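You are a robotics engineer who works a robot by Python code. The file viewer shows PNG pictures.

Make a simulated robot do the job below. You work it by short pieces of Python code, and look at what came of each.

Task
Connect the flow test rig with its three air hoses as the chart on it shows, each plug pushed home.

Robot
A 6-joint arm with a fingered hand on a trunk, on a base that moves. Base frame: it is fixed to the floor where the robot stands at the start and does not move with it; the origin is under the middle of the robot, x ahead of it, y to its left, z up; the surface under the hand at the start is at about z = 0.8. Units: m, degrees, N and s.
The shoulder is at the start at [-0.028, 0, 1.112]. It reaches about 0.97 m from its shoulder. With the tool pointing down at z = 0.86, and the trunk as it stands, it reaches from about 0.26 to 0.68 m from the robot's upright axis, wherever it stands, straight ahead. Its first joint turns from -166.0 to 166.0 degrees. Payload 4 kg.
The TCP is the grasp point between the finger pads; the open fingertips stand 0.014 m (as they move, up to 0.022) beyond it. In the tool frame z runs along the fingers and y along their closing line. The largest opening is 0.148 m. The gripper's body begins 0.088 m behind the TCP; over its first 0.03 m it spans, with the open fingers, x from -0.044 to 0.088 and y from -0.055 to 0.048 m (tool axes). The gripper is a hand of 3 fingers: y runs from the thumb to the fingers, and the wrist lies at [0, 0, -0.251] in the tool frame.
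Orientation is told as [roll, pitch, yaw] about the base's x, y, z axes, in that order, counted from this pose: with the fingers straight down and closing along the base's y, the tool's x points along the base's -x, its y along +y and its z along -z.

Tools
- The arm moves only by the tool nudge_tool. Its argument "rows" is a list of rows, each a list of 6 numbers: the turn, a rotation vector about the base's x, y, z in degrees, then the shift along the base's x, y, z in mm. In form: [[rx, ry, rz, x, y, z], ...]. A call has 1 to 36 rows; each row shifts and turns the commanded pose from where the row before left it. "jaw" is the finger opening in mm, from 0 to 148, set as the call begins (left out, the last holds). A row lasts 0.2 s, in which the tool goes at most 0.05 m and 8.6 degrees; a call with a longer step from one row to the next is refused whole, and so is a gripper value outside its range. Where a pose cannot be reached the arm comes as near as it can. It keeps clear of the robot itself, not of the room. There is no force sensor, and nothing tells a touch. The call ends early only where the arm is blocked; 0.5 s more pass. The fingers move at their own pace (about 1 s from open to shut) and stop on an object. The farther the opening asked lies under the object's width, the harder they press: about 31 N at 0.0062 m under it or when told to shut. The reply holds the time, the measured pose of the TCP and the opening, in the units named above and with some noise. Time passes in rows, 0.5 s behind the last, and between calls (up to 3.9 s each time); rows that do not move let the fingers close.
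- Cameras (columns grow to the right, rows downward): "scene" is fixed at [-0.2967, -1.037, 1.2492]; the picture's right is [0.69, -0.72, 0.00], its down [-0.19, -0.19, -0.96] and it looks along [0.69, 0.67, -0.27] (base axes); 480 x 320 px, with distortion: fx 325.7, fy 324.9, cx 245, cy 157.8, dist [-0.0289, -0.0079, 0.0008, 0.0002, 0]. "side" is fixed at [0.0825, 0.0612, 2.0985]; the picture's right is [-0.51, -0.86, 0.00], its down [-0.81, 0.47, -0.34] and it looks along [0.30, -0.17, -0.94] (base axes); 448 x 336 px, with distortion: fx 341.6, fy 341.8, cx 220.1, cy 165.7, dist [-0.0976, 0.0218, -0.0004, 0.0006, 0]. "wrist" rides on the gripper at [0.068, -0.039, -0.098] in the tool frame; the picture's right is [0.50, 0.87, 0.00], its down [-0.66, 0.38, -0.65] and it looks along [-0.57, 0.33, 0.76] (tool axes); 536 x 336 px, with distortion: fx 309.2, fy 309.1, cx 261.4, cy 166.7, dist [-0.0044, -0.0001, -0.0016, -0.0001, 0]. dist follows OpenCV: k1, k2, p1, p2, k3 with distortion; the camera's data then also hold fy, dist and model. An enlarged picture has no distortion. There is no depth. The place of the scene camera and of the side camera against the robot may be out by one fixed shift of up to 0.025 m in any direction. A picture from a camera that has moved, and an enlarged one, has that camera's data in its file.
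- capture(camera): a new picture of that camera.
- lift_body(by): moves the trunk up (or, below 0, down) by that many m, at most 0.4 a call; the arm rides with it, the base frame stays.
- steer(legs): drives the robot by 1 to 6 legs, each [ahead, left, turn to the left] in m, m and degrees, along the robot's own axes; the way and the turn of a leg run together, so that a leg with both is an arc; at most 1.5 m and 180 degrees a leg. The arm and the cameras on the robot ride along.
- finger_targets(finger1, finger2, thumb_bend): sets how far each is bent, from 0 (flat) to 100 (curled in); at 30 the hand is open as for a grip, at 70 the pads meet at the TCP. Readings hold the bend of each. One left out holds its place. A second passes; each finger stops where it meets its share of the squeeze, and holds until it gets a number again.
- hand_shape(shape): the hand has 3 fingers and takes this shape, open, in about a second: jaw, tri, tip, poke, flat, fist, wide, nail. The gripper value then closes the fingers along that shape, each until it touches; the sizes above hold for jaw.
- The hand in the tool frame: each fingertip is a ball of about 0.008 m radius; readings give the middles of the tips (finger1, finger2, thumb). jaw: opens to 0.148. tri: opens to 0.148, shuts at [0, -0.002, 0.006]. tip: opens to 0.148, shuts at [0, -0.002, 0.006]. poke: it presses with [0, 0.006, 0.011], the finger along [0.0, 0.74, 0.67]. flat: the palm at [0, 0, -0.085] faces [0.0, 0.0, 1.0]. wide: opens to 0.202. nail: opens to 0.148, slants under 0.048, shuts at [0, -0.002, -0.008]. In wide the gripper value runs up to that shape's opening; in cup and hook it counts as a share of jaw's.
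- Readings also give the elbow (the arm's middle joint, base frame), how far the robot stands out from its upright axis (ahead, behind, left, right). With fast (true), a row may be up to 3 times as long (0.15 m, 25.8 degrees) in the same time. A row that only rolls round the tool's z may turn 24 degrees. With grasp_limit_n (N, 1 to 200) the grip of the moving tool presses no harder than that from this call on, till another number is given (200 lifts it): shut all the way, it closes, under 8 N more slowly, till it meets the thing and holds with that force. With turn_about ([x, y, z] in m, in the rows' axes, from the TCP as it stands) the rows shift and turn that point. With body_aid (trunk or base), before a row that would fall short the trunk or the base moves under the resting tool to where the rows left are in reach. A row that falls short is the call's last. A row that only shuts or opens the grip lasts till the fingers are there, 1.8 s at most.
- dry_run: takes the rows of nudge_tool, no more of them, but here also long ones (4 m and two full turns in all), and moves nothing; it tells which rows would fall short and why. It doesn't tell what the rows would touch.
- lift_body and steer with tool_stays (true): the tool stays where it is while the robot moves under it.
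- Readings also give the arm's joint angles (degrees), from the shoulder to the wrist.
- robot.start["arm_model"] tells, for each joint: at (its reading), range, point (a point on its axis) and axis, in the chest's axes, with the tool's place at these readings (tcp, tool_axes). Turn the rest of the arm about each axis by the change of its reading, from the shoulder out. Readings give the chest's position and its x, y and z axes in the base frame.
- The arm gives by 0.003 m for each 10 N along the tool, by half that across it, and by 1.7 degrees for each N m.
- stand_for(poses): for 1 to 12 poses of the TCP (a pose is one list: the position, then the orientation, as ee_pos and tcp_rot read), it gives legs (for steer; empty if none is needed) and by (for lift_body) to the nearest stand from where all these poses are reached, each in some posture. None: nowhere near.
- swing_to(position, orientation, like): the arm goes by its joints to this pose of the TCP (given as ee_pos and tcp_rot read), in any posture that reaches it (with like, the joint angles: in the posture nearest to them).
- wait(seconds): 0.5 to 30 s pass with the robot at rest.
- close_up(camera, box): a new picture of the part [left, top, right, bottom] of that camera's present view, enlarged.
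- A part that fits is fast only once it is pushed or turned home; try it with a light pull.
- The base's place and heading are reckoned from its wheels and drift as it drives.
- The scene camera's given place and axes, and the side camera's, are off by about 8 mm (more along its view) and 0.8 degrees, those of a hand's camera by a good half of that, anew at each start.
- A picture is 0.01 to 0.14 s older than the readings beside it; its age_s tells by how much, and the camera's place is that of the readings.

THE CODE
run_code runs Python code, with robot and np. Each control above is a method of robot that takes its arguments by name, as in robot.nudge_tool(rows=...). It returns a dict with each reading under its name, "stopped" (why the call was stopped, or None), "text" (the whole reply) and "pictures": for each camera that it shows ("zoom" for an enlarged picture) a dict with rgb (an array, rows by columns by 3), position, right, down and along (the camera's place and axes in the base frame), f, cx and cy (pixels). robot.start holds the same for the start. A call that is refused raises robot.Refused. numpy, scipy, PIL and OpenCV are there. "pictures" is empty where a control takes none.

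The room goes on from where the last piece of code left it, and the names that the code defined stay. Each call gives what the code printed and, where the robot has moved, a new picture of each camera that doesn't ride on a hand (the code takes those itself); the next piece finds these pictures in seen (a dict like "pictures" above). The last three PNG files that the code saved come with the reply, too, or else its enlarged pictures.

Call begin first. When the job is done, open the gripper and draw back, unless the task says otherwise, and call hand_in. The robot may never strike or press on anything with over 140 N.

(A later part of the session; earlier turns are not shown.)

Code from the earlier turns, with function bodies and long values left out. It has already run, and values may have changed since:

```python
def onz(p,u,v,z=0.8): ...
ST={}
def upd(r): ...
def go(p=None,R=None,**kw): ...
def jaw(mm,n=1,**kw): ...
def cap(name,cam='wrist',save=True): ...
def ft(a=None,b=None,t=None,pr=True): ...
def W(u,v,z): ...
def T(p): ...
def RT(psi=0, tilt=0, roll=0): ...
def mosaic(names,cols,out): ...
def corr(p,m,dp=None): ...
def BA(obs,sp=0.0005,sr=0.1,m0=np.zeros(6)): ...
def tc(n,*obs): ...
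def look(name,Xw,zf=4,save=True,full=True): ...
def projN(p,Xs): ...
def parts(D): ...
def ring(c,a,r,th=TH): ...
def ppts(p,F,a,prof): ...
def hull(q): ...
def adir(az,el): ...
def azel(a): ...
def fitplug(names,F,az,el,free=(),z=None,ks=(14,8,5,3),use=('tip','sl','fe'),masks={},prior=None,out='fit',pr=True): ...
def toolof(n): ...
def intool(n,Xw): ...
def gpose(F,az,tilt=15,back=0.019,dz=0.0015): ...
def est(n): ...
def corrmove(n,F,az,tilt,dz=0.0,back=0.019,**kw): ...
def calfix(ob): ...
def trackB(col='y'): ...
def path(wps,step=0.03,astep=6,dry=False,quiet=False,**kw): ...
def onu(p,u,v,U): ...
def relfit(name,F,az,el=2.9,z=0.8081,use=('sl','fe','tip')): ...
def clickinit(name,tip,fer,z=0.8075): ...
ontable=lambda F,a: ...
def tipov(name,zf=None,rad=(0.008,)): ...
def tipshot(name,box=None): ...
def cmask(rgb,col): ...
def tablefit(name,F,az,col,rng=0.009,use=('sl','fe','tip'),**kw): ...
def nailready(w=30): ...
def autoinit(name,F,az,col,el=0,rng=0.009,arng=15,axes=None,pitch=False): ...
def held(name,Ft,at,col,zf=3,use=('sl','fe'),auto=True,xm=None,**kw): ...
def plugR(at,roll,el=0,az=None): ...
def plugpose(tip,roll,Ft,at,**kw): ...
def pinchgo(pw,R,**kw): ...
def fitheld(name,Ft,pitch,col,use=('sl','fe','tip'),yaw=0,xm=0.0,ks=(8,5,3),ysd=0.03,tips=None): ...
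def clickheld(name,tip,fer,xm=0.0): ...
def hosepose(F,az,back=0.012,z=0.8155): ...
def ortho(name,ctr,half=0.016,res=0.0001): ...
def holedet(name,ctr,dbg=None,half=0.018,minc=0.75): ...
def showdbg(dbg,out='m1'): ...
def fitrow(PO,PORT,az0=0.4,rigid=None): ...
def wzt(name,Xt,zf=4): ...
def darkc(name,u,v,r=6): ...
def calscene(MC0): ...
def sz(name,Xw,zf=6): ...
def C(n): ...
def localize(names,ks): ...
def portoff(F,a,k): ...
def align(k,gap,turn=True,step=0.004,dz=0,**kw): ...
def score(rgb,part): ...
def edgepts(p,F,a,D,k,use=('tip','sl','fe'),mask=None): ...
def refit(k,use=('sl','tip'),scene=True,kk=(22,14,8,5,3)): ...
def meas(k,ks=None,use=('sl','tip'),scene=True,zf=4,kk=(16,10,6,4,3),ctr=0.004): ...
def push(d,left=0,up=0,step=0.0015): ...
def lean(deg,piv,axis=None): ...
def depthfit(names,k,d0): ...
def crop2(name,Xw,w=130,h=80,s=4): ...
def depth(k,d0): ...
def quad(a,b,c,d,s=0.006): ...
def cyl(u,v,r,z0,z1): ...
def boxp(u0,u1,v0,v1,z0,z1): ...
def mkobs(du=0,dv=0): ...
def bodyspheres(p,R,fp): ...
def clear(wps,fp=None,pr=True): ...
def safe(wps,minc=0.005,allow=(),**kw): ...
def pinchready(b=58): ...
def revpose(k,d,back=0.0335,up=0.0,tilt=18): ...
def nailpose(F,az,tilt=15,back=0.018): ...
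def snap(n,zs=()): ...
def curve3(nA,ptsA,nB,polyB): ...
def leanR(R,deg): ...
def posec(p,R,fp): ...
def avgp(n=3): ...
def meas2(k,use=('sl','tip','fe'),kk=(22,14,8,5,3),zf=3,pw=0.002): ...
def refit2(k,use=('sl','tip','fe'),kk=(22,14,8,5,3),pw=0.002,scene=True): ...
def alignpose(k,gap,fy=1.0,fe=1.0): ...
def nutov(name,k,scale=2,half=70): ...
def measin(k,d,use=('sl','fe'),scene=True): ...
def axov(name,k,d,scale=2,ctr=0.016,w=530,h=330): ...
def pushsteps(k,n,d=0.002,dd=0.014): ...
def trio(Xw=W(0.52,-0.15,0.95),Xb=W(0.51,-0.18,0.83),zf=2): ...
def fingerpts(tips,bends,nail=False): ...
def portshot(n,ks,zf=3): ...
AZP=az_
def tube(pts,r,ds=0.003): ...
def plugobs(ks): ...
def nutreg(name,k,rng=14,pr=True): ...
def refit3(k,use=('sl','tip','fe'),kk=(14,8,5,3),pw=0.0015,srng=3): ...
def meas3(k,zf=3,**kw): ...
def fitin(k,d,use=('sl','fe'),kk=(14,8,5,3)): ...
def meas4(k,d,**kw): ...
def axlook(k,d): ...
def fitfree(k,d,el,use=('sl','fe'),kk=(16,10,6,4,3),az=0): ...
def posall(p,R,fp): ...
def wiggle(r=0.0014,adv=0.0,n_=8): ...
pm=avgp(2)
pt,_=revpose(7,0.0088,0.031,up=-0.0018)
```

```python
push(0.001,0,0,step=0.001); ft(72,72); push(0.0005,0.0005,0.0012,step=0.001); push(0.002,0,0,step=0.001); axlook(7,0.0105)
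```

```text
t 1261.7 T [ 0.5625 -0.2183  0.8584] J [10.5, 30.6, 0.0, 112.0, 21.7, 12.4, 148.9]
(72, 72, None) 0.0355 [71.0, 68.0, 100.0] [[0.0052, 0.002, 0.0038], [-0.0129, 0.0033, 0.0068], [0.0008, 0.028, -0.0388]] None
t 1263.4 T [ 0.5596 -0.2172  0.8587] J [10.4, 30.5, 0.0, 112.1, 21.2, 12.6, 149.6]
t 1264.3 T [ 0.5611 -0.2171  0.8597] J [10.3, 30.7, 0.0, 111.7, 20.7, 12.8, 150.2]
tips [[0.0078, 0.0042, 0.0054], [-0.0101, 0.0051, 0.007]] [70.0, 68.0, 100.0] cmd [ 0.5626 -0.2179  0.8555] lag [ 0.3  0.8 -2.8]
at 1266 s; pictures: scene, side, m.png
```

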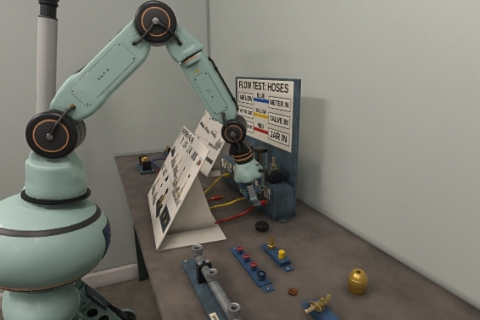

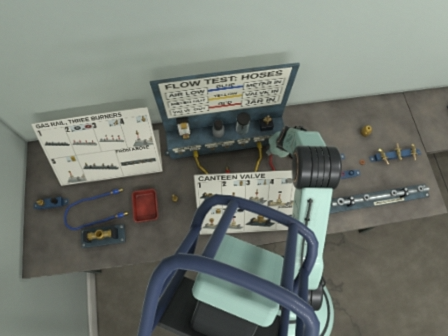

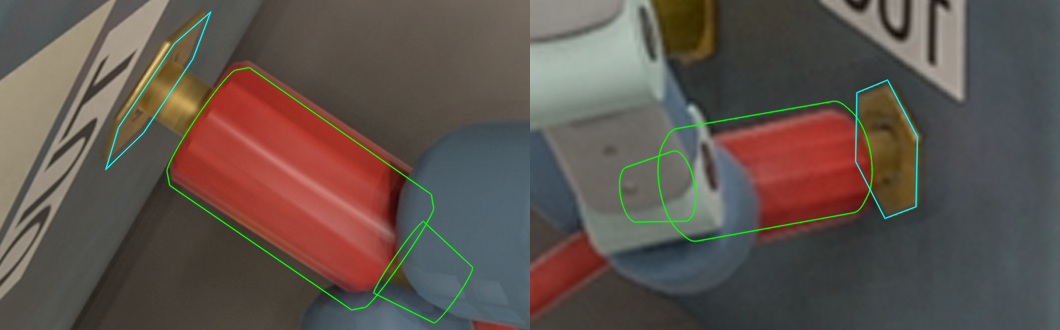

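```python
pushsteps(7,4,0.002,0.014)
```

```text
cmd 0.5646 lag [ 2.3 -0.2 -4. ] [[0.0056, 0.0031, 0.0049], [-0.0112, 0.0042, 0.007]] [71.0, 68.0, 100.0]
cmd 0.5666 lag [ 4.8 -0.3 -4.1] [[0.0056, 0.0031, 0.0049], [-0.0112, 0.0042, 0.007]] [71.0, 67.0, 100.0]
cmd 0.5686 lag [ 4.2  0.3 -3.9] [[0.0064, 0.0056, 0.0057], [-0.0101, 0.0056, 0.007]] [70.0, 67.0, 100.0]
cmd 0.5706 lag [ 5.4  0.1 -3.9] [[0.0049, 0.0047, 0.0043], [-0.0114, 0.0062, 0.0073]] [71.0, 67.0, 100.0]
tips [[0.0049, 0.0047, 0.0043], [-0.0114, 0.0062, 0.0073]] [71.0, 67.0, 100.0] cmd [ 0.5706 -0.2177  0.8555] lag [ 5.4  0.1 -3.9]
at 1274 s; pictures: scene, side, m1.png, m.png
```

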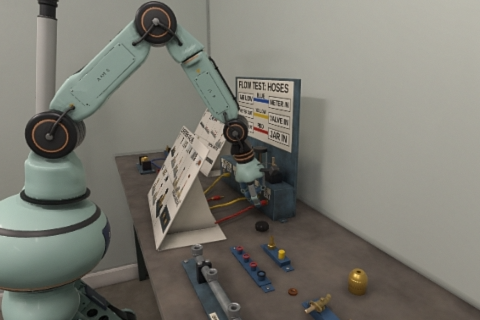

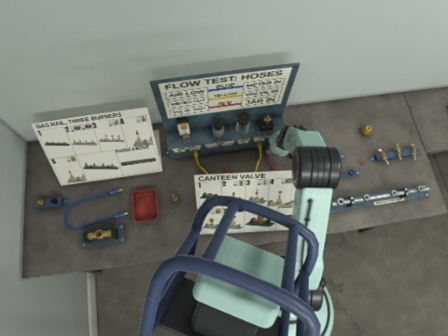

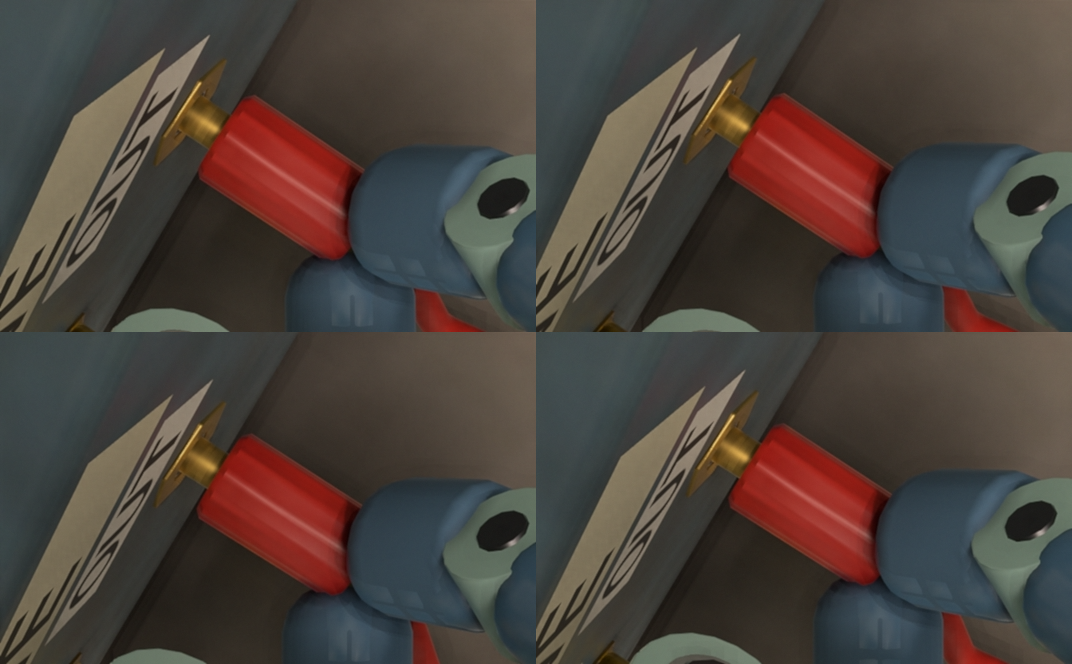

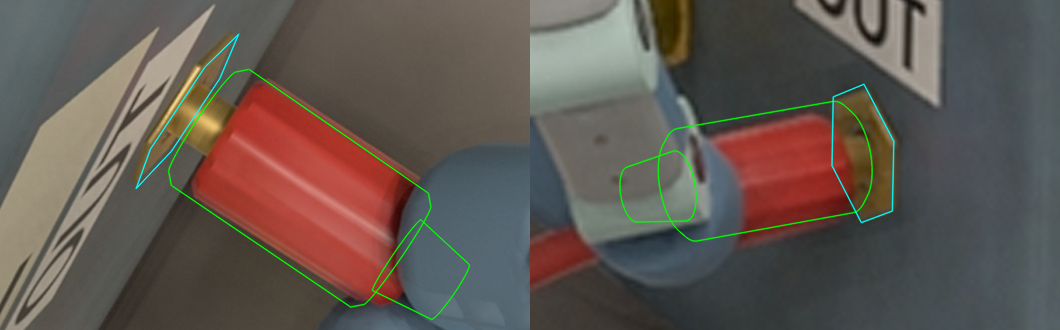

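```python
push(-0.010,0,0,step=0.002); ft(67,67); ft(64.5,64.5)
d7,o=measin(7,0.011); pm=avgp(2); pt,_=revpose(7,0.011,0.0325,up=-0.0033); print(T(pm),T(pt))
go(ST['cp']+(pt-pm),None,step=0.001); print(T(avgp(2)))
ft(66,66); ft(67.5,67.5); ft(69,69); axlook(7,0.011)
```

```text
t 1275.6 T [ 0.5597 -0.2185  0.8585] J [10.4, 30.5, 0.0, 112.1, 21.3, 12.5, 149.5]
(67, 67, None) 0.0356 [67.0, 67.0, 100.0] [[0.0113, 0.0062, 0.0065], [-0.0133, 0.0047, 0.0053], [-0.0004, 0.0288, -0.0383]] None
(64.5, 64.5, None) 0.0357 [64.0, 65.0, 100.0] [[0.0164, 0.0092, 0.0059], [-0.0164, 0.0081, 0.0046], [-0.0004, 0.0288, -0.0383]] None
ports seen [] dp [0. 0. 0.]
depth 11.8 az -0.9 el 3.5 | grip point is: ahead -1.2 left 1.3 up -1.8 [[0.0164, 0.0092, 0.0059], [-0.0164, 0.0081, 0.0046], [-0.0004, 0.0288, -0.0383]] lag [-2.2  0.3 -3.5]
[ 0.5628 -0.2182  0.859 ] [ 0.5616 -0.2179  0.8555]
t 1280.3 T [ 0.5596 -0.2183  0.854 ] J [10.4, 30.9, 0.0, 112.3, 22.7, 11.8, 148.1]
[ 0.5596 -0.2183  0.8541]
(66, 66, None) 0.0354 [66.0, 66.0, 99.0] [[0.0139, 0.0078, 0.0065], [-0.0135, 0.0067, 0.0063], [-0.0004, 0.0288, -0.0383]] None
(67.5, 67.5, None) 0.0352 [67.0, 66.0, 100.0] [[0.0117, 0.0072, 0.0055], [-0.0123, 0.0058, 0.0055], [-0.0004, 0.0288, -0.0383]] None
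(69, 69, None) 0.0362 [69.0, 67.0, 100.0] [[0.0078, 0.0048, 0.0058], [-0.0114, 0.0051, 0.0074], [0.0004, 0.0271, -0.0392]] None
tips [[0.01, 0.0053, 0.0054], [-0.0085, 0.0059, 0.0062]] [68.0, 69.0, 100.0] cmd [ 0.5594 -0.2176  0.852 ] lag [ 0.3 -0.4 -3.2]
at 1286 s; pictures: scene, side, m1.png, m.png
```

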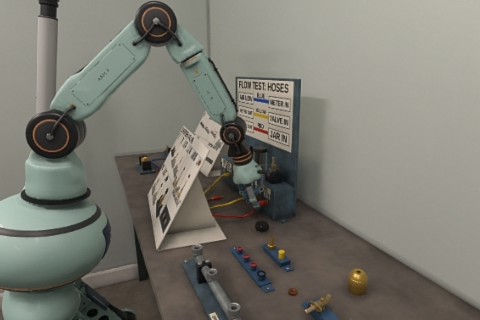

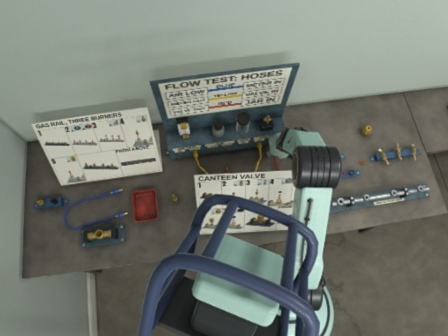

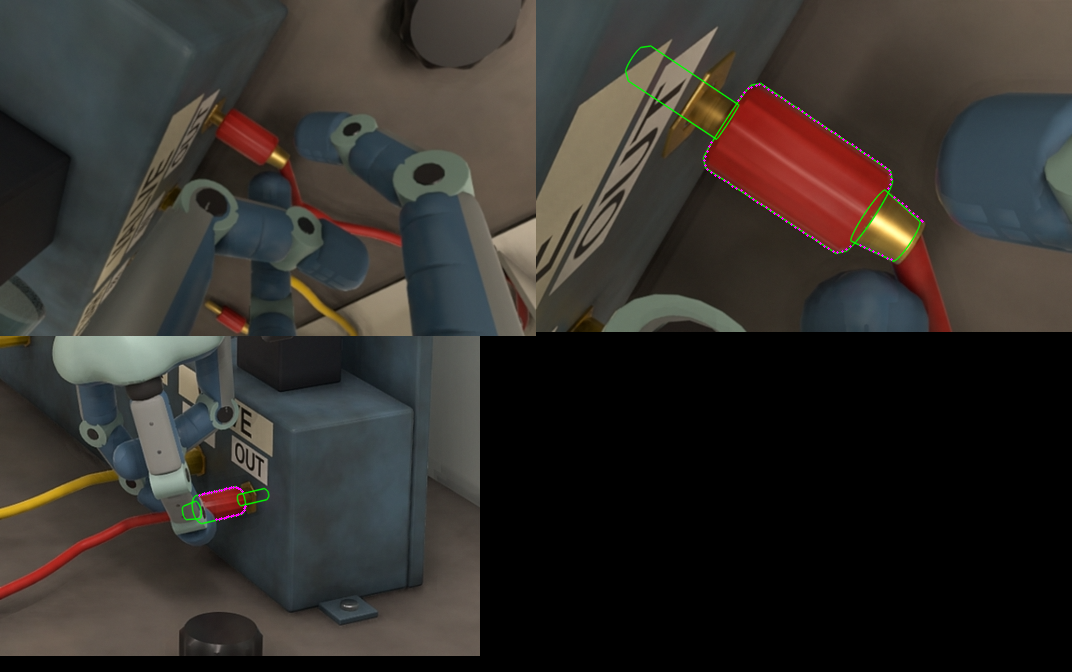

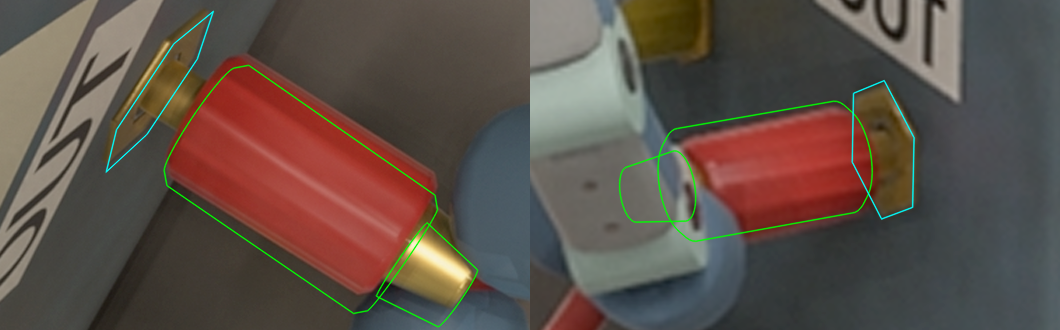

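```python
push(0.001,0.0007,0.0017,step=0.001); push(0.0025,0,0,step=0.001); axlook(7,0.0118)
```

```text
t 1287.0 T [ 0.56   -0.2176  0.8557] J [10.2, 30.7, 0.0, 112.3, 21.8, 12.0, 149.0]
t 1287.7 T [ 0.5615 -0.2165  0.8569] J [10.2, 30.9, 0.0, 111.8, 21.2, 12.3, 149.8]
tips [[0.0111, 0.0056, 0.0068], [-0.0082, 0.0072, 0.007]] [67.0, 68.0, 100.0] cmd [ 0.5629 -0.2169  0.8537] lag [ 1.3 -0.4 -3.2]
at 1289 s; pictures: scene, side, m.png
```

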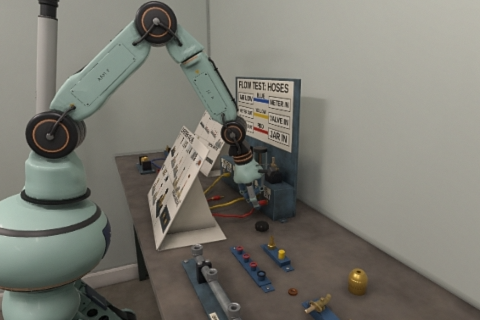

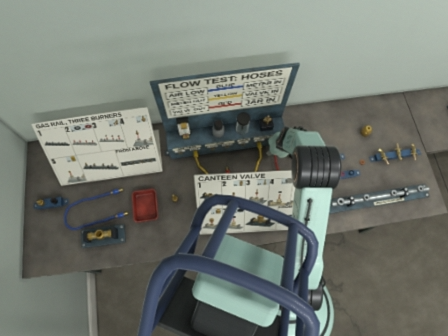

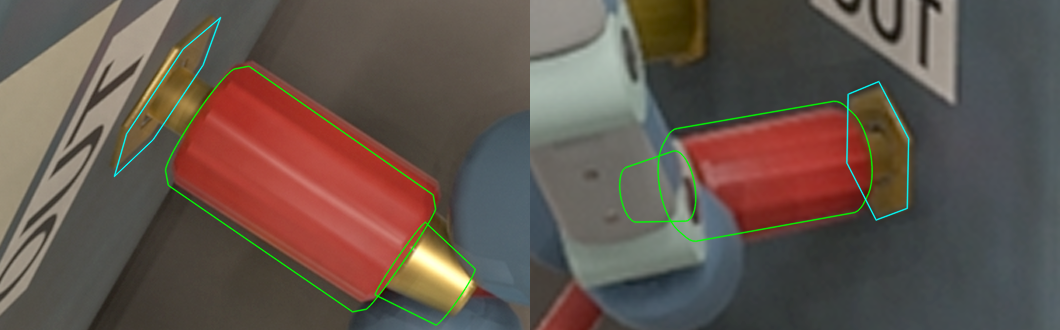

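```python
push(0.001,0.0005,0.0013,step=0.001); wiggle(0.001,0.002); pushsteps(7,2,0.0015,0.013)
```

```text
t 1289.9 T [ 0.5631 -0.2167  0.8579] J [10.1, 30.8, 0.0, 111.7, 20.7, 12.6, 150.3]
t 1294.2 T [ 0.5637 -0.2165  0.8579] J [10.2, 31.0, 0.0, 111.3, 20.3, 12.9, 150.7]
cmd 0.5674 lag [ 3.1 -0.3 -2.5] [[0.0113, 0.0094, 0.0067], [-0.0087, 0.0088, 0.0073]] [67.0, 68.0, 100.0]
cmd 0.5689 lag [ 0.8 -0.  -3.1] [[0.0105, 0.0067, 0.007], [-0.0089, 0.0094, 0.0079]] [67.0, 67.0, 100.0]
tips [[0.0117, 0.0075, 0.0079], [-0.0102, -0.0011, 0.0052]] [66.0, 70.0, 100.0] cmd [ 0.5689 -0.2163  0.855 ] lag [ 2.8  0.3 -1.5]
at 1300 s; pictures: scene, side, m1.png, m.png
```

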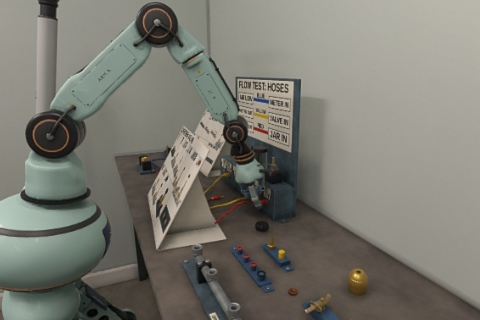

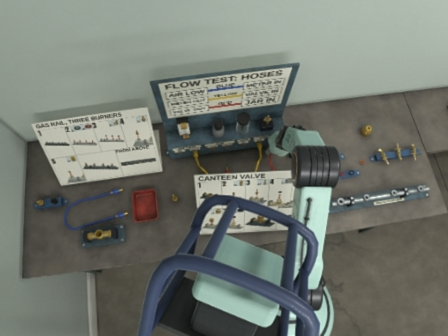

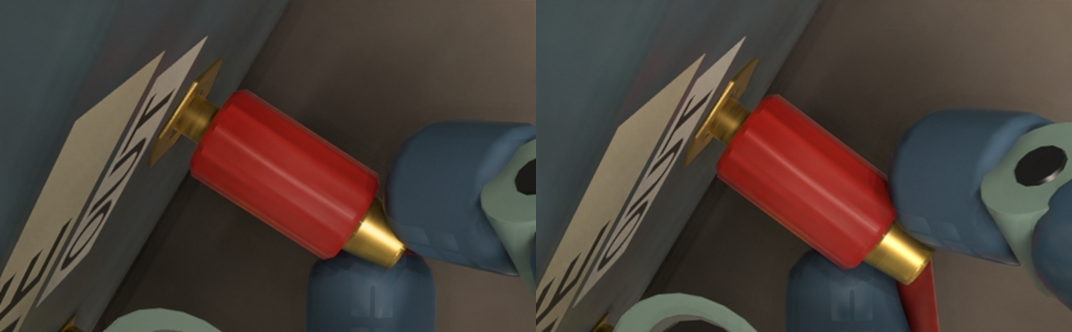

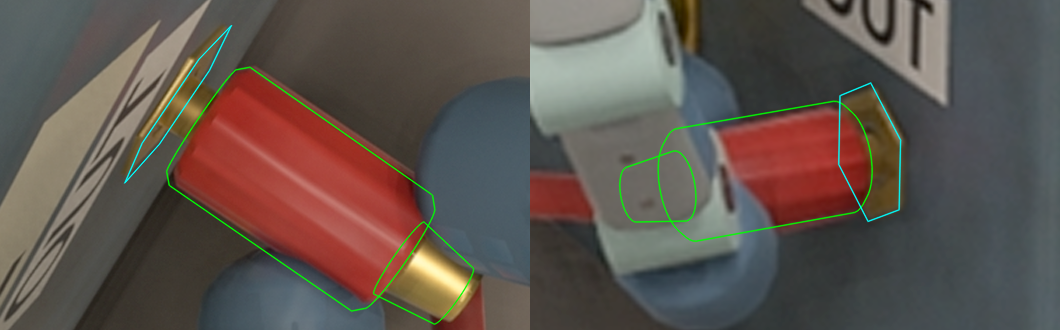

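```python
push(-0.002,0,0,step=0.001); ft(66,66); ft(64.5,64.5)
d7,o=measin(7,0.012); pm=avgp(2); pt,_=revpose(7,0.012,0.027,up=-0.0015); print(T(pm),T(pt))
go(ST['cp']+(pt-pm),None,step=0.001); ft(65.5,65.5); push(-0.004,0,0,step=0.001); ft(66.5,66.5); push(-0.003,0,0,step=0.001); ft(67.5,67.5); print(T(avgp(2)))
axlook(7,0.012); mosaic(['h0_f','h1','x_h0','x_h1'],2,'m')
```

```text
t 1300.8 T [ 0.5659 -0.2156  0.8569] J [10.0, 31.3, 0.0, 110.8, 19.4, 13.1, 151.7]
(66, 66, None) 0.0362 [66.0, 66.0, 100.0] [[0.0131, 0.0071, 0.0054], [-0.0148, 0.0079, 0.0059], [0.0002, 0.028, -0.0379]] None
(64.5, 64.5, None) 0.0363 [64.0, 64.0, 100.0] [[0.0161, 0.0089, 0.0061], [-0.0156, 0.0092, 0.0054], [0.0002, 0.028, -0.0379]] None
ports seen [] dp [0. 0. 0.]
depth 13.3 az -0.2 el 1.2 | grip point is: ahead -6.9 left 0.8 up 0.4 [[0.0161, 0.0089, 0.0061], [-0.0156, 0.0092, 0.0054], [0.0002, 0.028, -0.0379]] lag [-2.3  0.6 -2.7]
[ 0.5692 -0.217   0.8577] [ 0.5681 -0.2178  0.8573]
t 1305.0 T [ 0.5677 -0.218   0.8582] J [10.2, 31.2, 0.0, 110.8, 20.3, 12.8, 150.7]
(65.5, 65.5, None) 0.0359 [65.0, 65.0, 100.0] [[0.0161, 0.0089, 0.0061], [-0.0161, 0.0087, 0.0062], [0.0002, 0.028, -0.0379]] None
t 1307.0 T [ 0.5631 -0.2176  0.8584] J [10.3, 30.7, 0.0, 111.7, 21.2, 12.4, 149.6]
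(66.5, 66.5, None) 0.0358 [66.0, 66.0, 100.0] [[0.0139, 0.0082, 0.0058], [-0.0135, 0.0055, 0.006], [0.0002, 0.028, -0.0379]] None
t 1308.7 T [ 0.5594 -0.2173  0.8579] J [10.3, 30.5, 0.0, 112.4, 22.0, 12.0, 148.9]
(67.5, 67.5, None) 0.0358 [67.0, 67.0, 100.0] [[0.0123, 0.0074, 0.0068], [-0.0128, 0.0054, 0.0063], [0.0002, 0.0277, -0.0391]] None
[ 0.5593 -0.2172  0.858 ]
tips [[0.0123, 0.0074, 0.0068], [-0.0128, 0.0054, 0.0063]] [67.0, 67.0, 100.0] cmd [ 0.5587 -0.2173  0.8545] lag [-0.5 -0.1 -3.5]
at 1312 s; pictures: scene, side, m1.png, m.png
```

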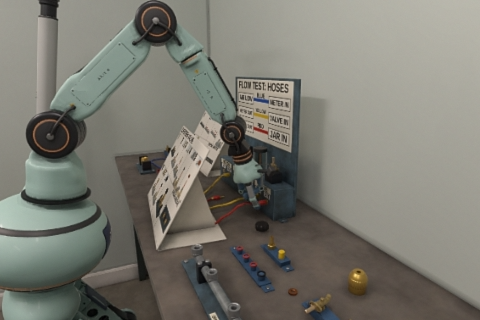

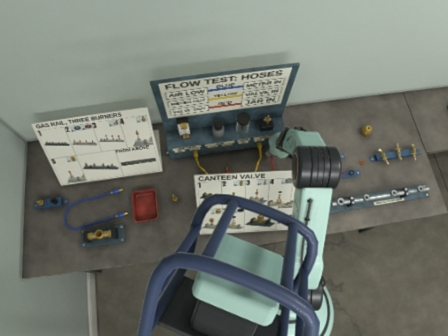

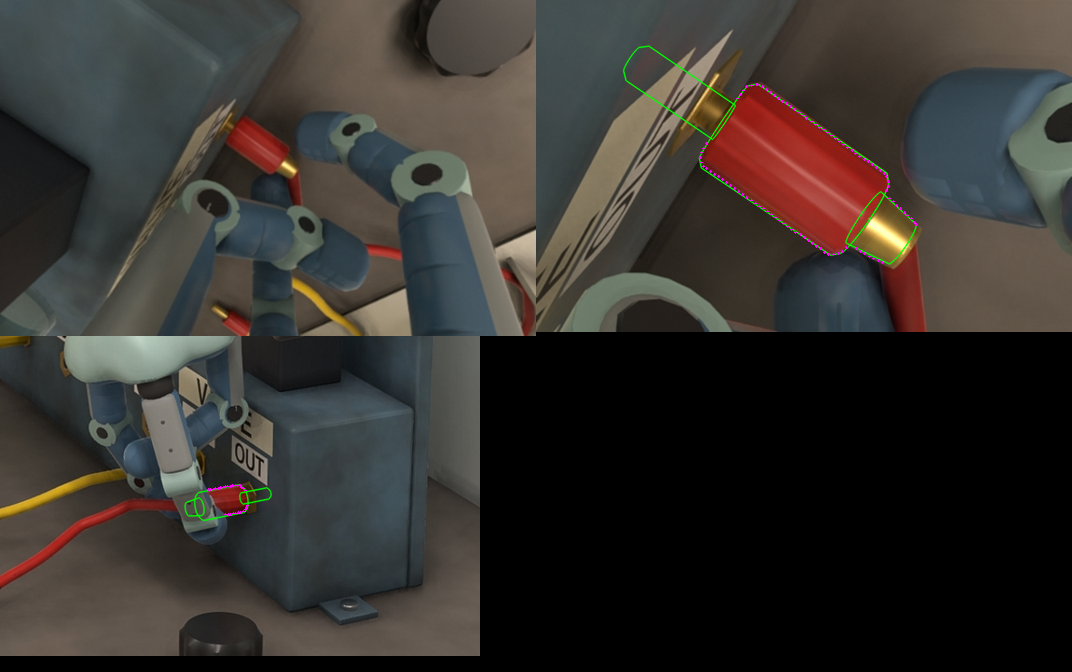

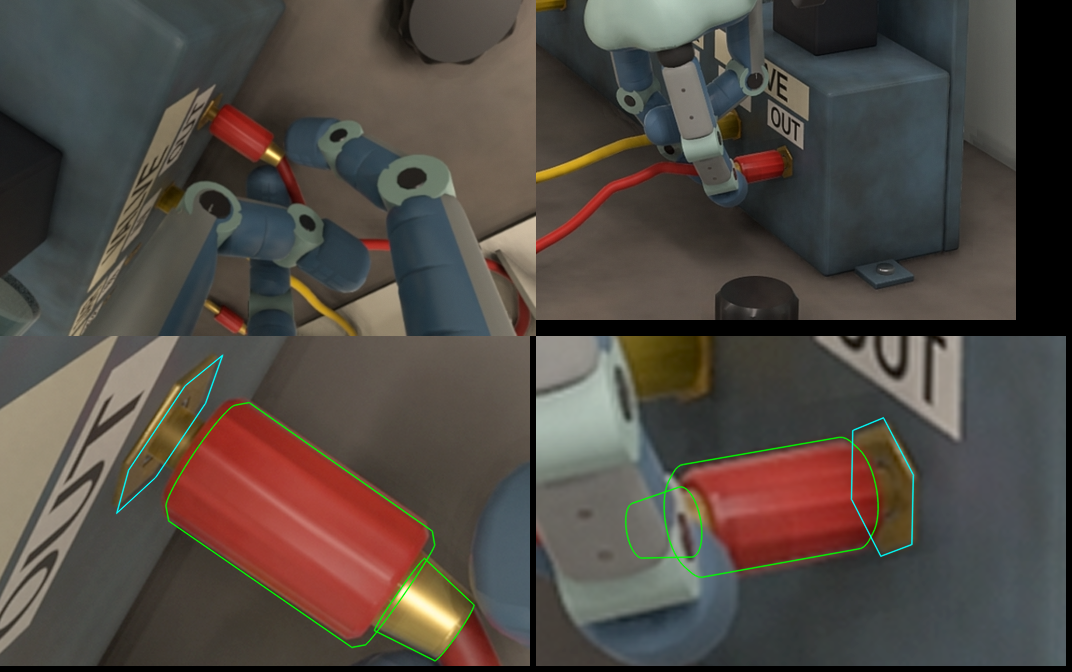

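```python
push(0.001,-0.0003,0.0006,step=0.001); ft(69,69); axlook(7,0.0127); mosaic(['h0_f','h1','x_h0','x_h1'],2,'m')
```

```text
t 1313.3 T [ 0.5609 -0.2172  0.8566] J [10.3, 30.6, 0.0, 112.2, 21.7, 12.1, 149.2]
(69, 69, None) 0.0346 [70.0, 67.0, 100.0] [[0.0082, 0.005, 0.0049], [-0.0119, 0.0054, 0.0066], [0.0, 0.0279, -0.0377]] None
tips [[0.01, 0.0048, 0.007], [-0.0068, 0.0061, 0.006]] [68.0, 69.0, 100.0] cmd [ 0.5597 -0.2176  0.8551] lag [-1.6 -0.5 -1.4]
at 1316 s; pictures: scene, side, m.png
```

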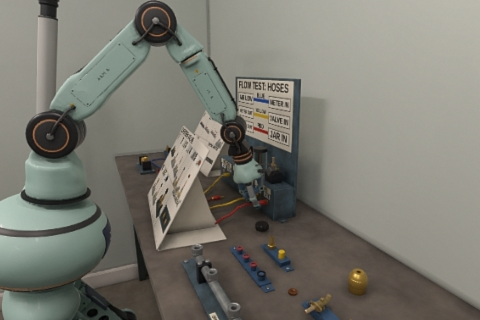

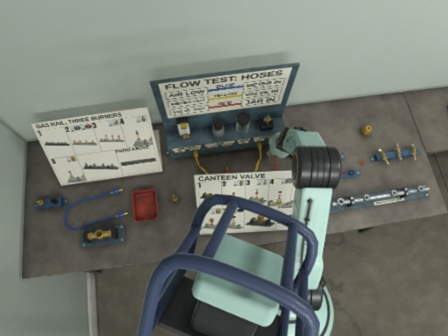

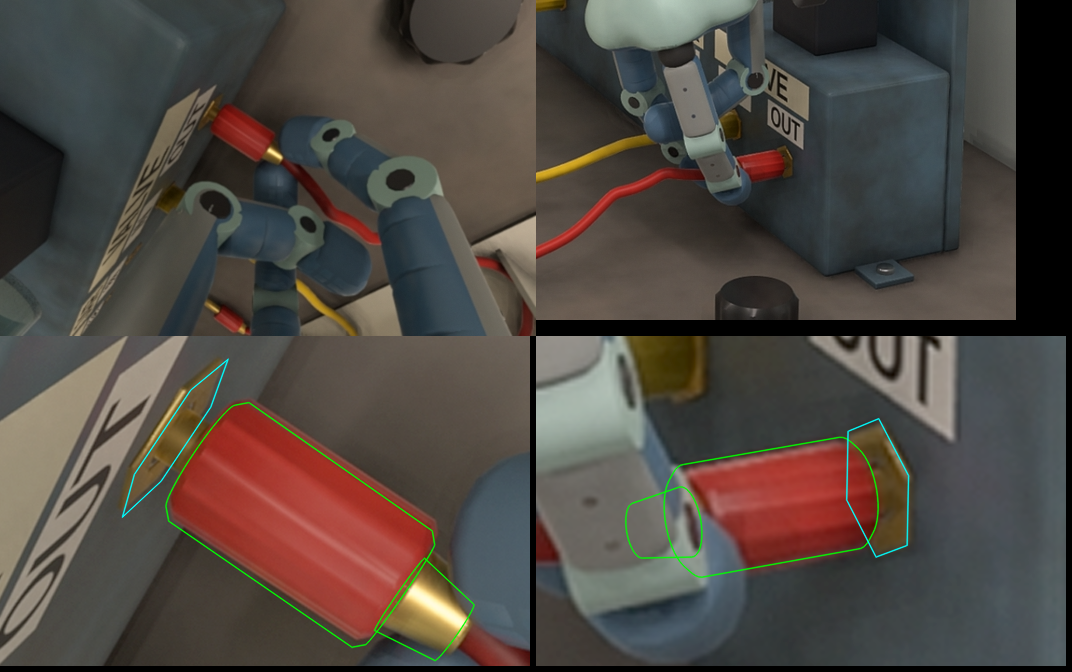

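```python
push(0.002,0.0005,0.001,step=0.001); push(0.002,0,0.0003,step=0.001); ft(73,73); pushsteps(7,4,0.002,0.015)
```

```text
t 1317.2 T [ 0.5613 -0.2162  0.8572] J [10.2, 30.7, 0.0, 111.9, 20.9, 12.4, 150.1]
t 1318.1 T [ 0.5622 -0.2166  0.859 ] J [10.2, 30.8, 0.0, 111.6, 20.5, 12.7, 150.5]
(73, 73, None) 0.0376 [69.0, 71.0, 100.0] [[0.0099, 0.0038, 0.0058], [-0.0084, 0.0014, 0.0042], [0.0009, 0.0277, -0.04]] None
cmd 0.5657 lag [ 3.6 -0.6 -1.6] [[0.0103, 0.0053, 0.0052], [-0.0076, 0.002, 0.0039]] [68.0, 71.0, 100.0]
cmd 0.5677 lag [ 4.2 -0.7 -3.2] [[0.0104, 0.0058, 0.0059], [-0.0078, 0.0025, 0.0046]] [67.0, 70.0, 100.0]
cmd 0.5697 lag [ 4.  -1.2 -3. ] [[0.0112, 0.0085, 0.0066], [-0.0088, 0.0049, 0.0047]] [67.0, 70.0, 100.0]
cmd 0.5717 lag [ 5.1 -1.6 -2.4] [[0.0112, 0.0092, 0.0066], [-0.007, 0.0054, 0.0057]] [67.0, 70.0, 100.0]
tips [[0.0112, 0.0092, 0.0066], [-0.007, 0.0054, 0.0057]] [67.0, 70.0, 100.0] cmd [ 0.5717 -0.2169  0.8564] lag [ 5.  -1.6 -2.4]
at 1327 s; pictures: scene, side, m1.png, m.png
```

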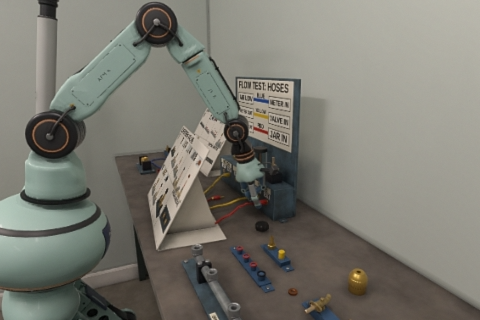

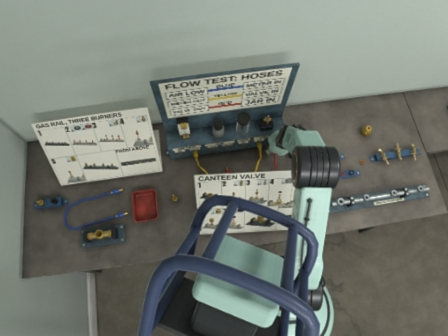

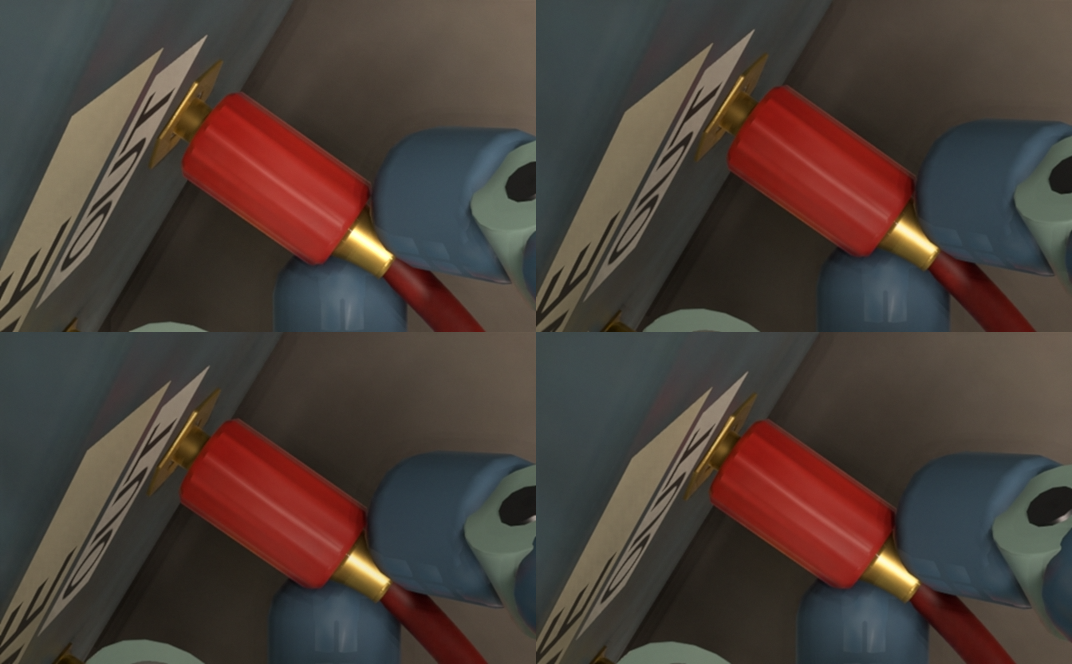

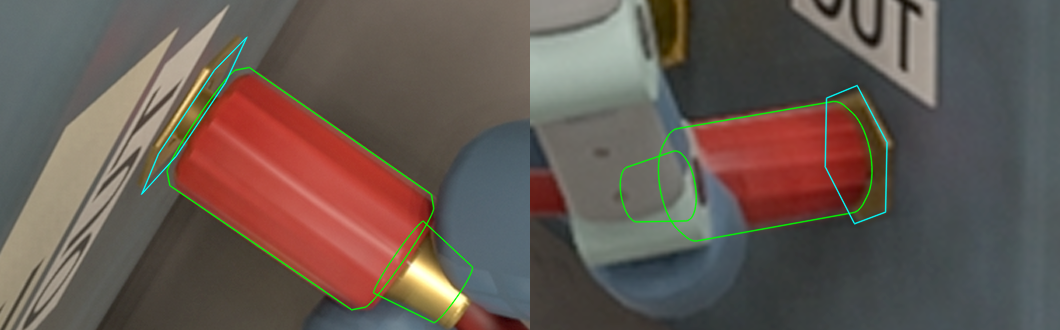

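```python
pushsteps(7,2,0.0018,0.016)
```

```text
cmd 0.5735 lag [ 2.9 -1.  -2.8] [[0.0106, 0.0075, 0.0072], [-0.0092, 0.0056, 0.0048]] [67.0, 70.0, 100.0]
cmd 0.5753 lag [ 4.6 -1.2 -1.7] [[0.0108, 0.0089, 0.0069], [-0.0076, 0.0057, 0.0051]] [67.0, 70.0, 100.0]
tips [[0.0108, 0.0089, 0.0069], [-0.0076, 0.0057, 0.0051]] [67.0, 70.0, 100.0] cmd [ 0.5753 -0.2168  0.8564] lag [ 4.6 -1.2 -1.6]
at 1332 s; pictures: scene, side, m1.png, m.png
```

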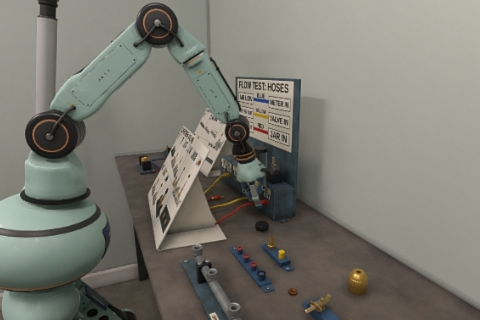

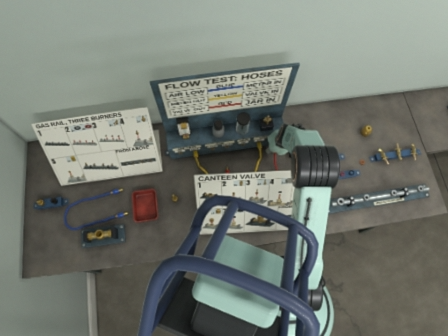

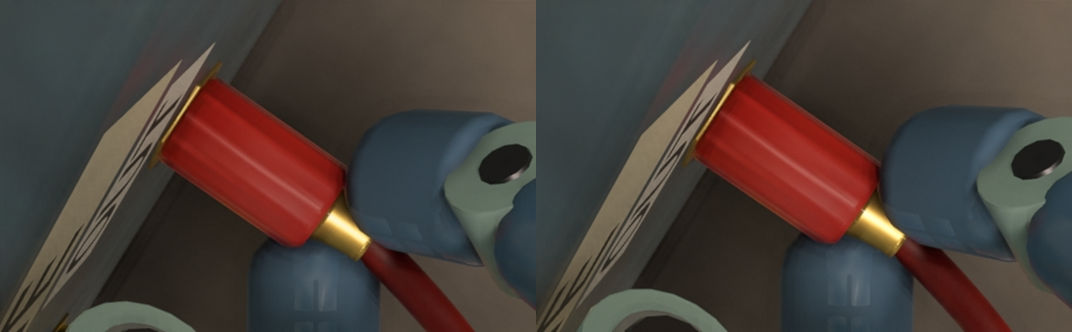

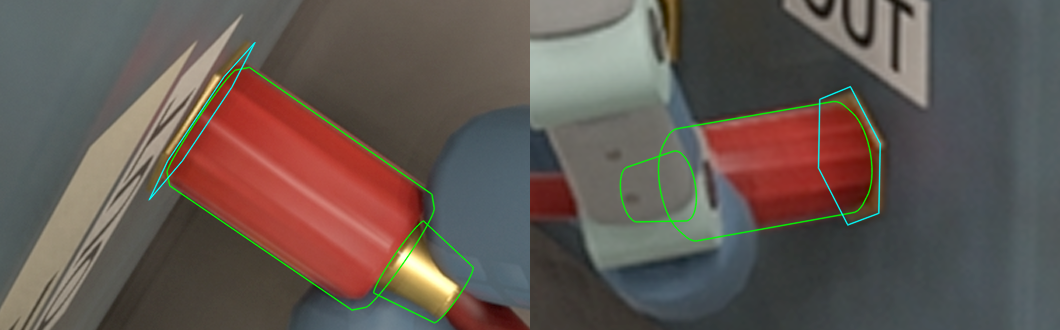

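```python
pushsteps(7,2,-0.0065,0.016)
ft(66,66); ft(62,62); push(-0.002,0,0.03,step=0.006)
print(depth(7,0.016))
```

```text
cmd 0.5688 lag [ 1.8 -1.2 -1.1] [[0.0118, 0.0059, 0.006], [-0.008, 0.002, 0.0047]] [68.0, 70.0, 100.0]
cmd 0.5623 lag [-1.7 -0.8 -1.1] [[0.0117, 0.0036, 0.0064], [-0.0054, 0.0023, 0.0046]] [68.0, 71.0, 100.0]
tips [[0.0117, 0.0036, 0.0064], [-0.0054, 0.0023, 0.0046]] [68.0, 71.0, 100.0] cmd [ 0.5623 -0.217   0.8564] lag [-1.7 -0.8 -1.1]
(66, 66, None) 0.0375 [66.0, 66.0, 100.0] [[0.0129, 0.0082, 0.0055], [-0.0135, 0.0078, 0.0058], [-0.0006, 0.0279, -0.0395]] None
(62, 62, None) 0.0361 [62.0, 62.0, 100.0] [[0.0182, 0.0107, 0.0056], [-0.0201, 0.0124, 0.0065], [-0.0003, 0.0279, -0.0381]] None
t 1342.7 T [ 0.5615 -0.2193  0.8894] J [10.4, 26.7, 0.0, 112.0, 16.6, 15.9, 154.2]
depth 16.5 mm (sleeve to nut -0.5) dz 0.5 tcp [ 0.5616 -0.2193  0.8893] cmd [ 0.5603 -0.217   0.8864] [[0.0182, 0.0107, 0.0056], [-0.0201, 0.0124, 0.0065], [0.0002, 0.0277, -0.0378]]
0.016487511311555476
at 1343 s; pictures: scene, side, m.png, m1.png
```

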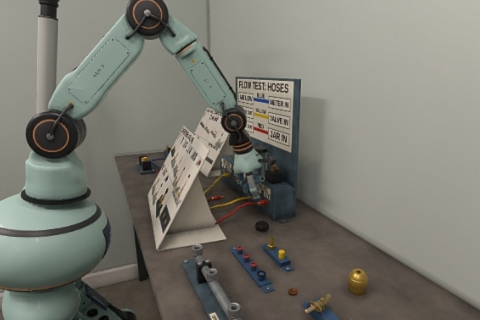

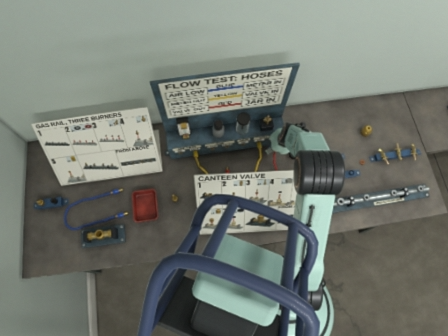

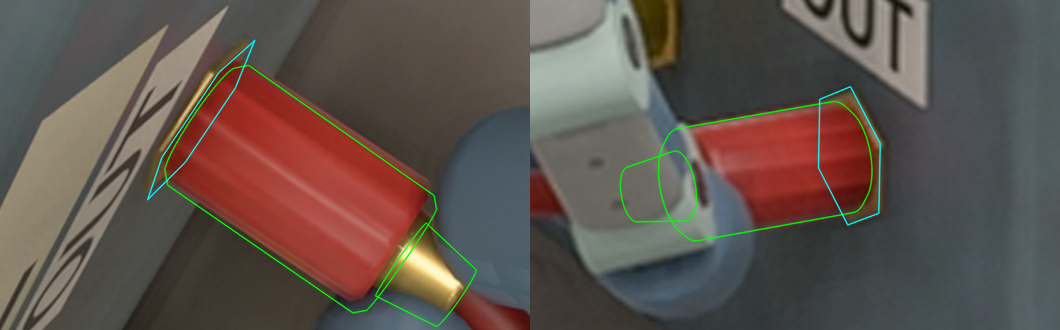

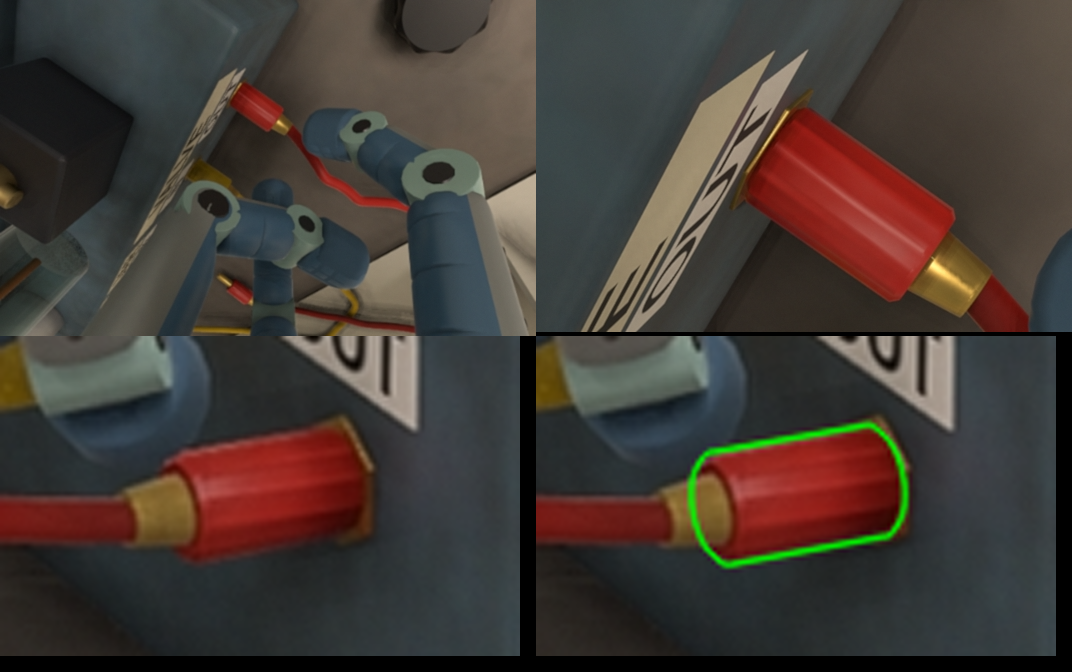

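```python
plugobs([2,6,7])
safe([(W(0.53,-0.216,0.915),RT(AZP-180,-12)),(W(0.516,-0.215,0.95),RT(-172,0)),(W(0.516,-0.18,0.95),RT(-120,0)),(W(0.516,-0.14,0.945),RT(-60,0)),(W(0.508,-0.07,0.91),RT(0,0))],astep=8,step=0.015)
ft(50,50,None,pr=False); ft(None,None,45,pr=False); upd(robot.hand_shape(shape='tip')); jaw(24,3)
safe([(W(0.51,-0.045,0.885),RT(80,0))],step=0.01)
upd(robot.wait(seconds=0.5)); look('a5',W(0.49,-0.02,0.81),2.5,save=False); sz('a6',W(0.49,-0.03,0.82),6); mosaic(['a5_f','a5','a6'],2,'m')
```

```text
clearance mm {'shelf': (19, 'finger')}
every row is in reach
t 1349.3 T [ 0.5096 -0.0714  0.9106] J [-7.8, 25.2, 0.0, 106.7, -2.0, 39.7, 9.5]
clearance mm {'sign': (22, 'camera'), 'rig': (23, 'finger')}
every row is in reach
t 1358.6 T [ 0.5121 -0.0452  0.8893] J [-10.5, 28.6, 0.0, 105.4, -2.0, 38.1, -67.5]
at 1359 s; pictures: scene, side, m.png
```

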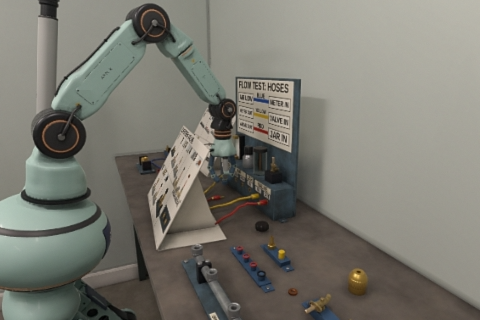

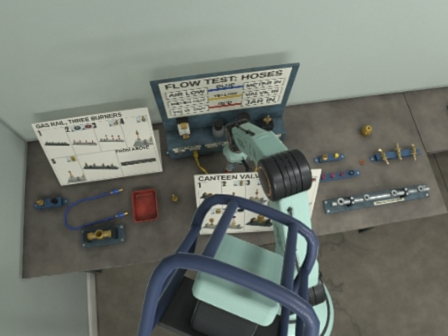

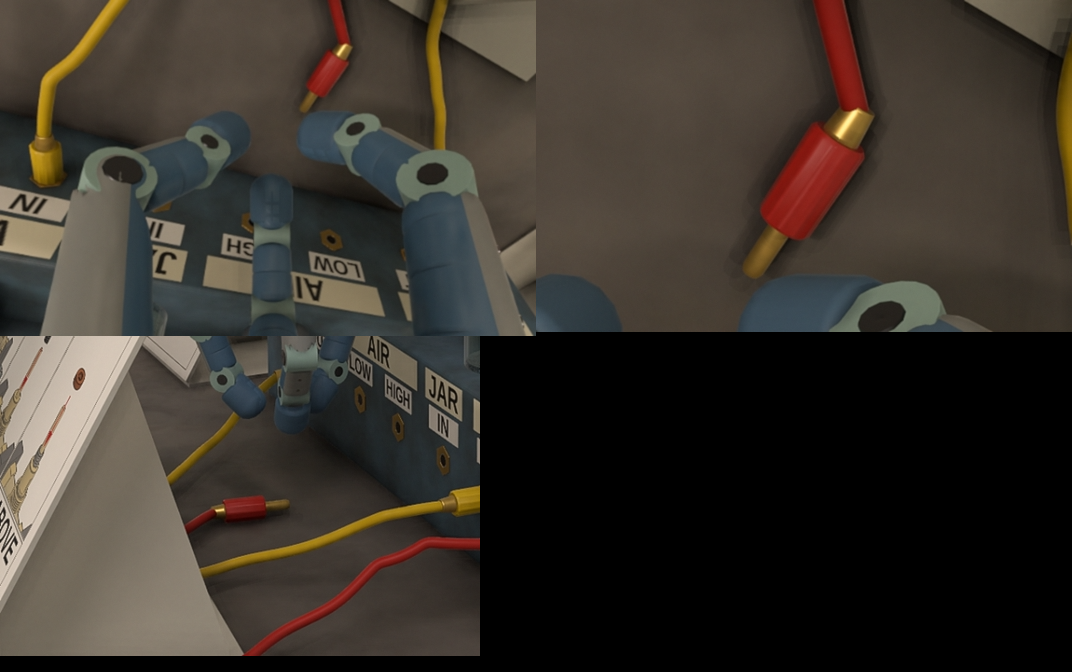

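```python
F0,az0=clickinit('a5',(752-536,274),(858-536,111)); F,a=autoinit('a5',F0,az0,'r')
FA,aA,_=fitplug(['a5','a6'],F,azel(a)[0],2,ks=(10,6,4,3),out='m'); print('fer',T(FA-aA*0.032),'tip',T(FA+aA*0.016))
hc=curve3('a5',[(318,100),(312,75),(305,45),(298,15)],'a6',[(216,177),(200,185),(185,193)])
for uv in [(318,100),(312,75),(305,45),(298,15)]: print(T(onz(C('a5'),*uv,0.8055)))
```

```text
F [ 0.5072 -0.0167  0.8082] az,el [-7.31  2.35] med 0.36 {}
fer [ 0.4755 -0.0126  0.8068] tip [ 0.5231 -0.0187  0.8088]
(318, 100) [ 0.4745 -0.0143  0.806 ] 0.2
(312, 75) [ 0.47   -0.0184  0.8063] 0.2
(305, 45) [ 0.4649 -0.0232  0.807 ] 0.2
(298, 15) [ 0.46   -0.0277  0.8075] 0.3
[ 0.4746 -0.0141  0.8055]
[ 0.4702 -0.0181  0.8055]
[ 0.4652 -0.0227  0.8055]
[ 0.4603 -0.0271  0.8055]
at 1359 s; pictures: m.png
```

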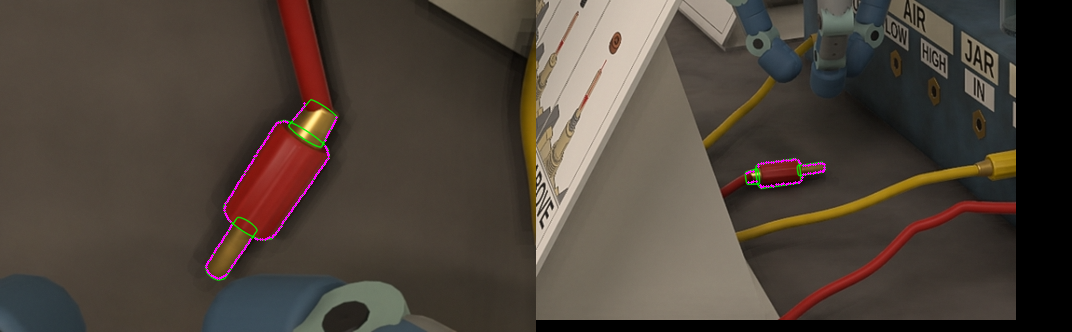

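```python
fe=FA-aA*0.032; g=fe-adir(43,0)*0.015; g[2]=0.806
for ln in (-5,-7):
    Rg=leanR(RT(133,0),ln); pg=g+Rg[:,1]*0.002-Rg[:,2]*0.0095; print(ln,T(pg),posall(pg,Rg,fingerpts(ST['r']['fingertips'],ST['r']['bend'])))
jaw(20,2)
safe([(W(0.495,-0.035,0.87),RT(125,0)),(pg+[0,0,0.03],Rg),(pg+[0,0,0.01],Rg)],step=0.006,minc=0.006,allow=('yhose',))
e=avgp(2)-ST['cp']; print(T(e)*1000); go(pg-e+[0,0,0.001],Rg,step=0.003); print(T(avgp(2))); cap('a1',save=False); sz('a2',pg,6)
mosaic(['a1','a2'],2,'m')
```

```text
-5 [ 0.464  -0.0214  0.8156] {}
-7 [ 0.4644 -0.0214  0.8156] {}
every row is in reach
t 1364.2 T [ 0.4678 -0.0226  0.8271] J [-13.4, 35.2, 0.0, 107.3, -0.5, 36.5, -118.6]
[ 3.609  -1.0666  1.6046]
t 1366.2 T [ 0.4649 -0.0221  0.8172] J [-13.5, 36.2, 0.0, 107.6, -0.5, 35.2, -118.4]
[ 0.465  -0.0222  0.8173]
at 1367 s; pictures: scene, side, m.png
```

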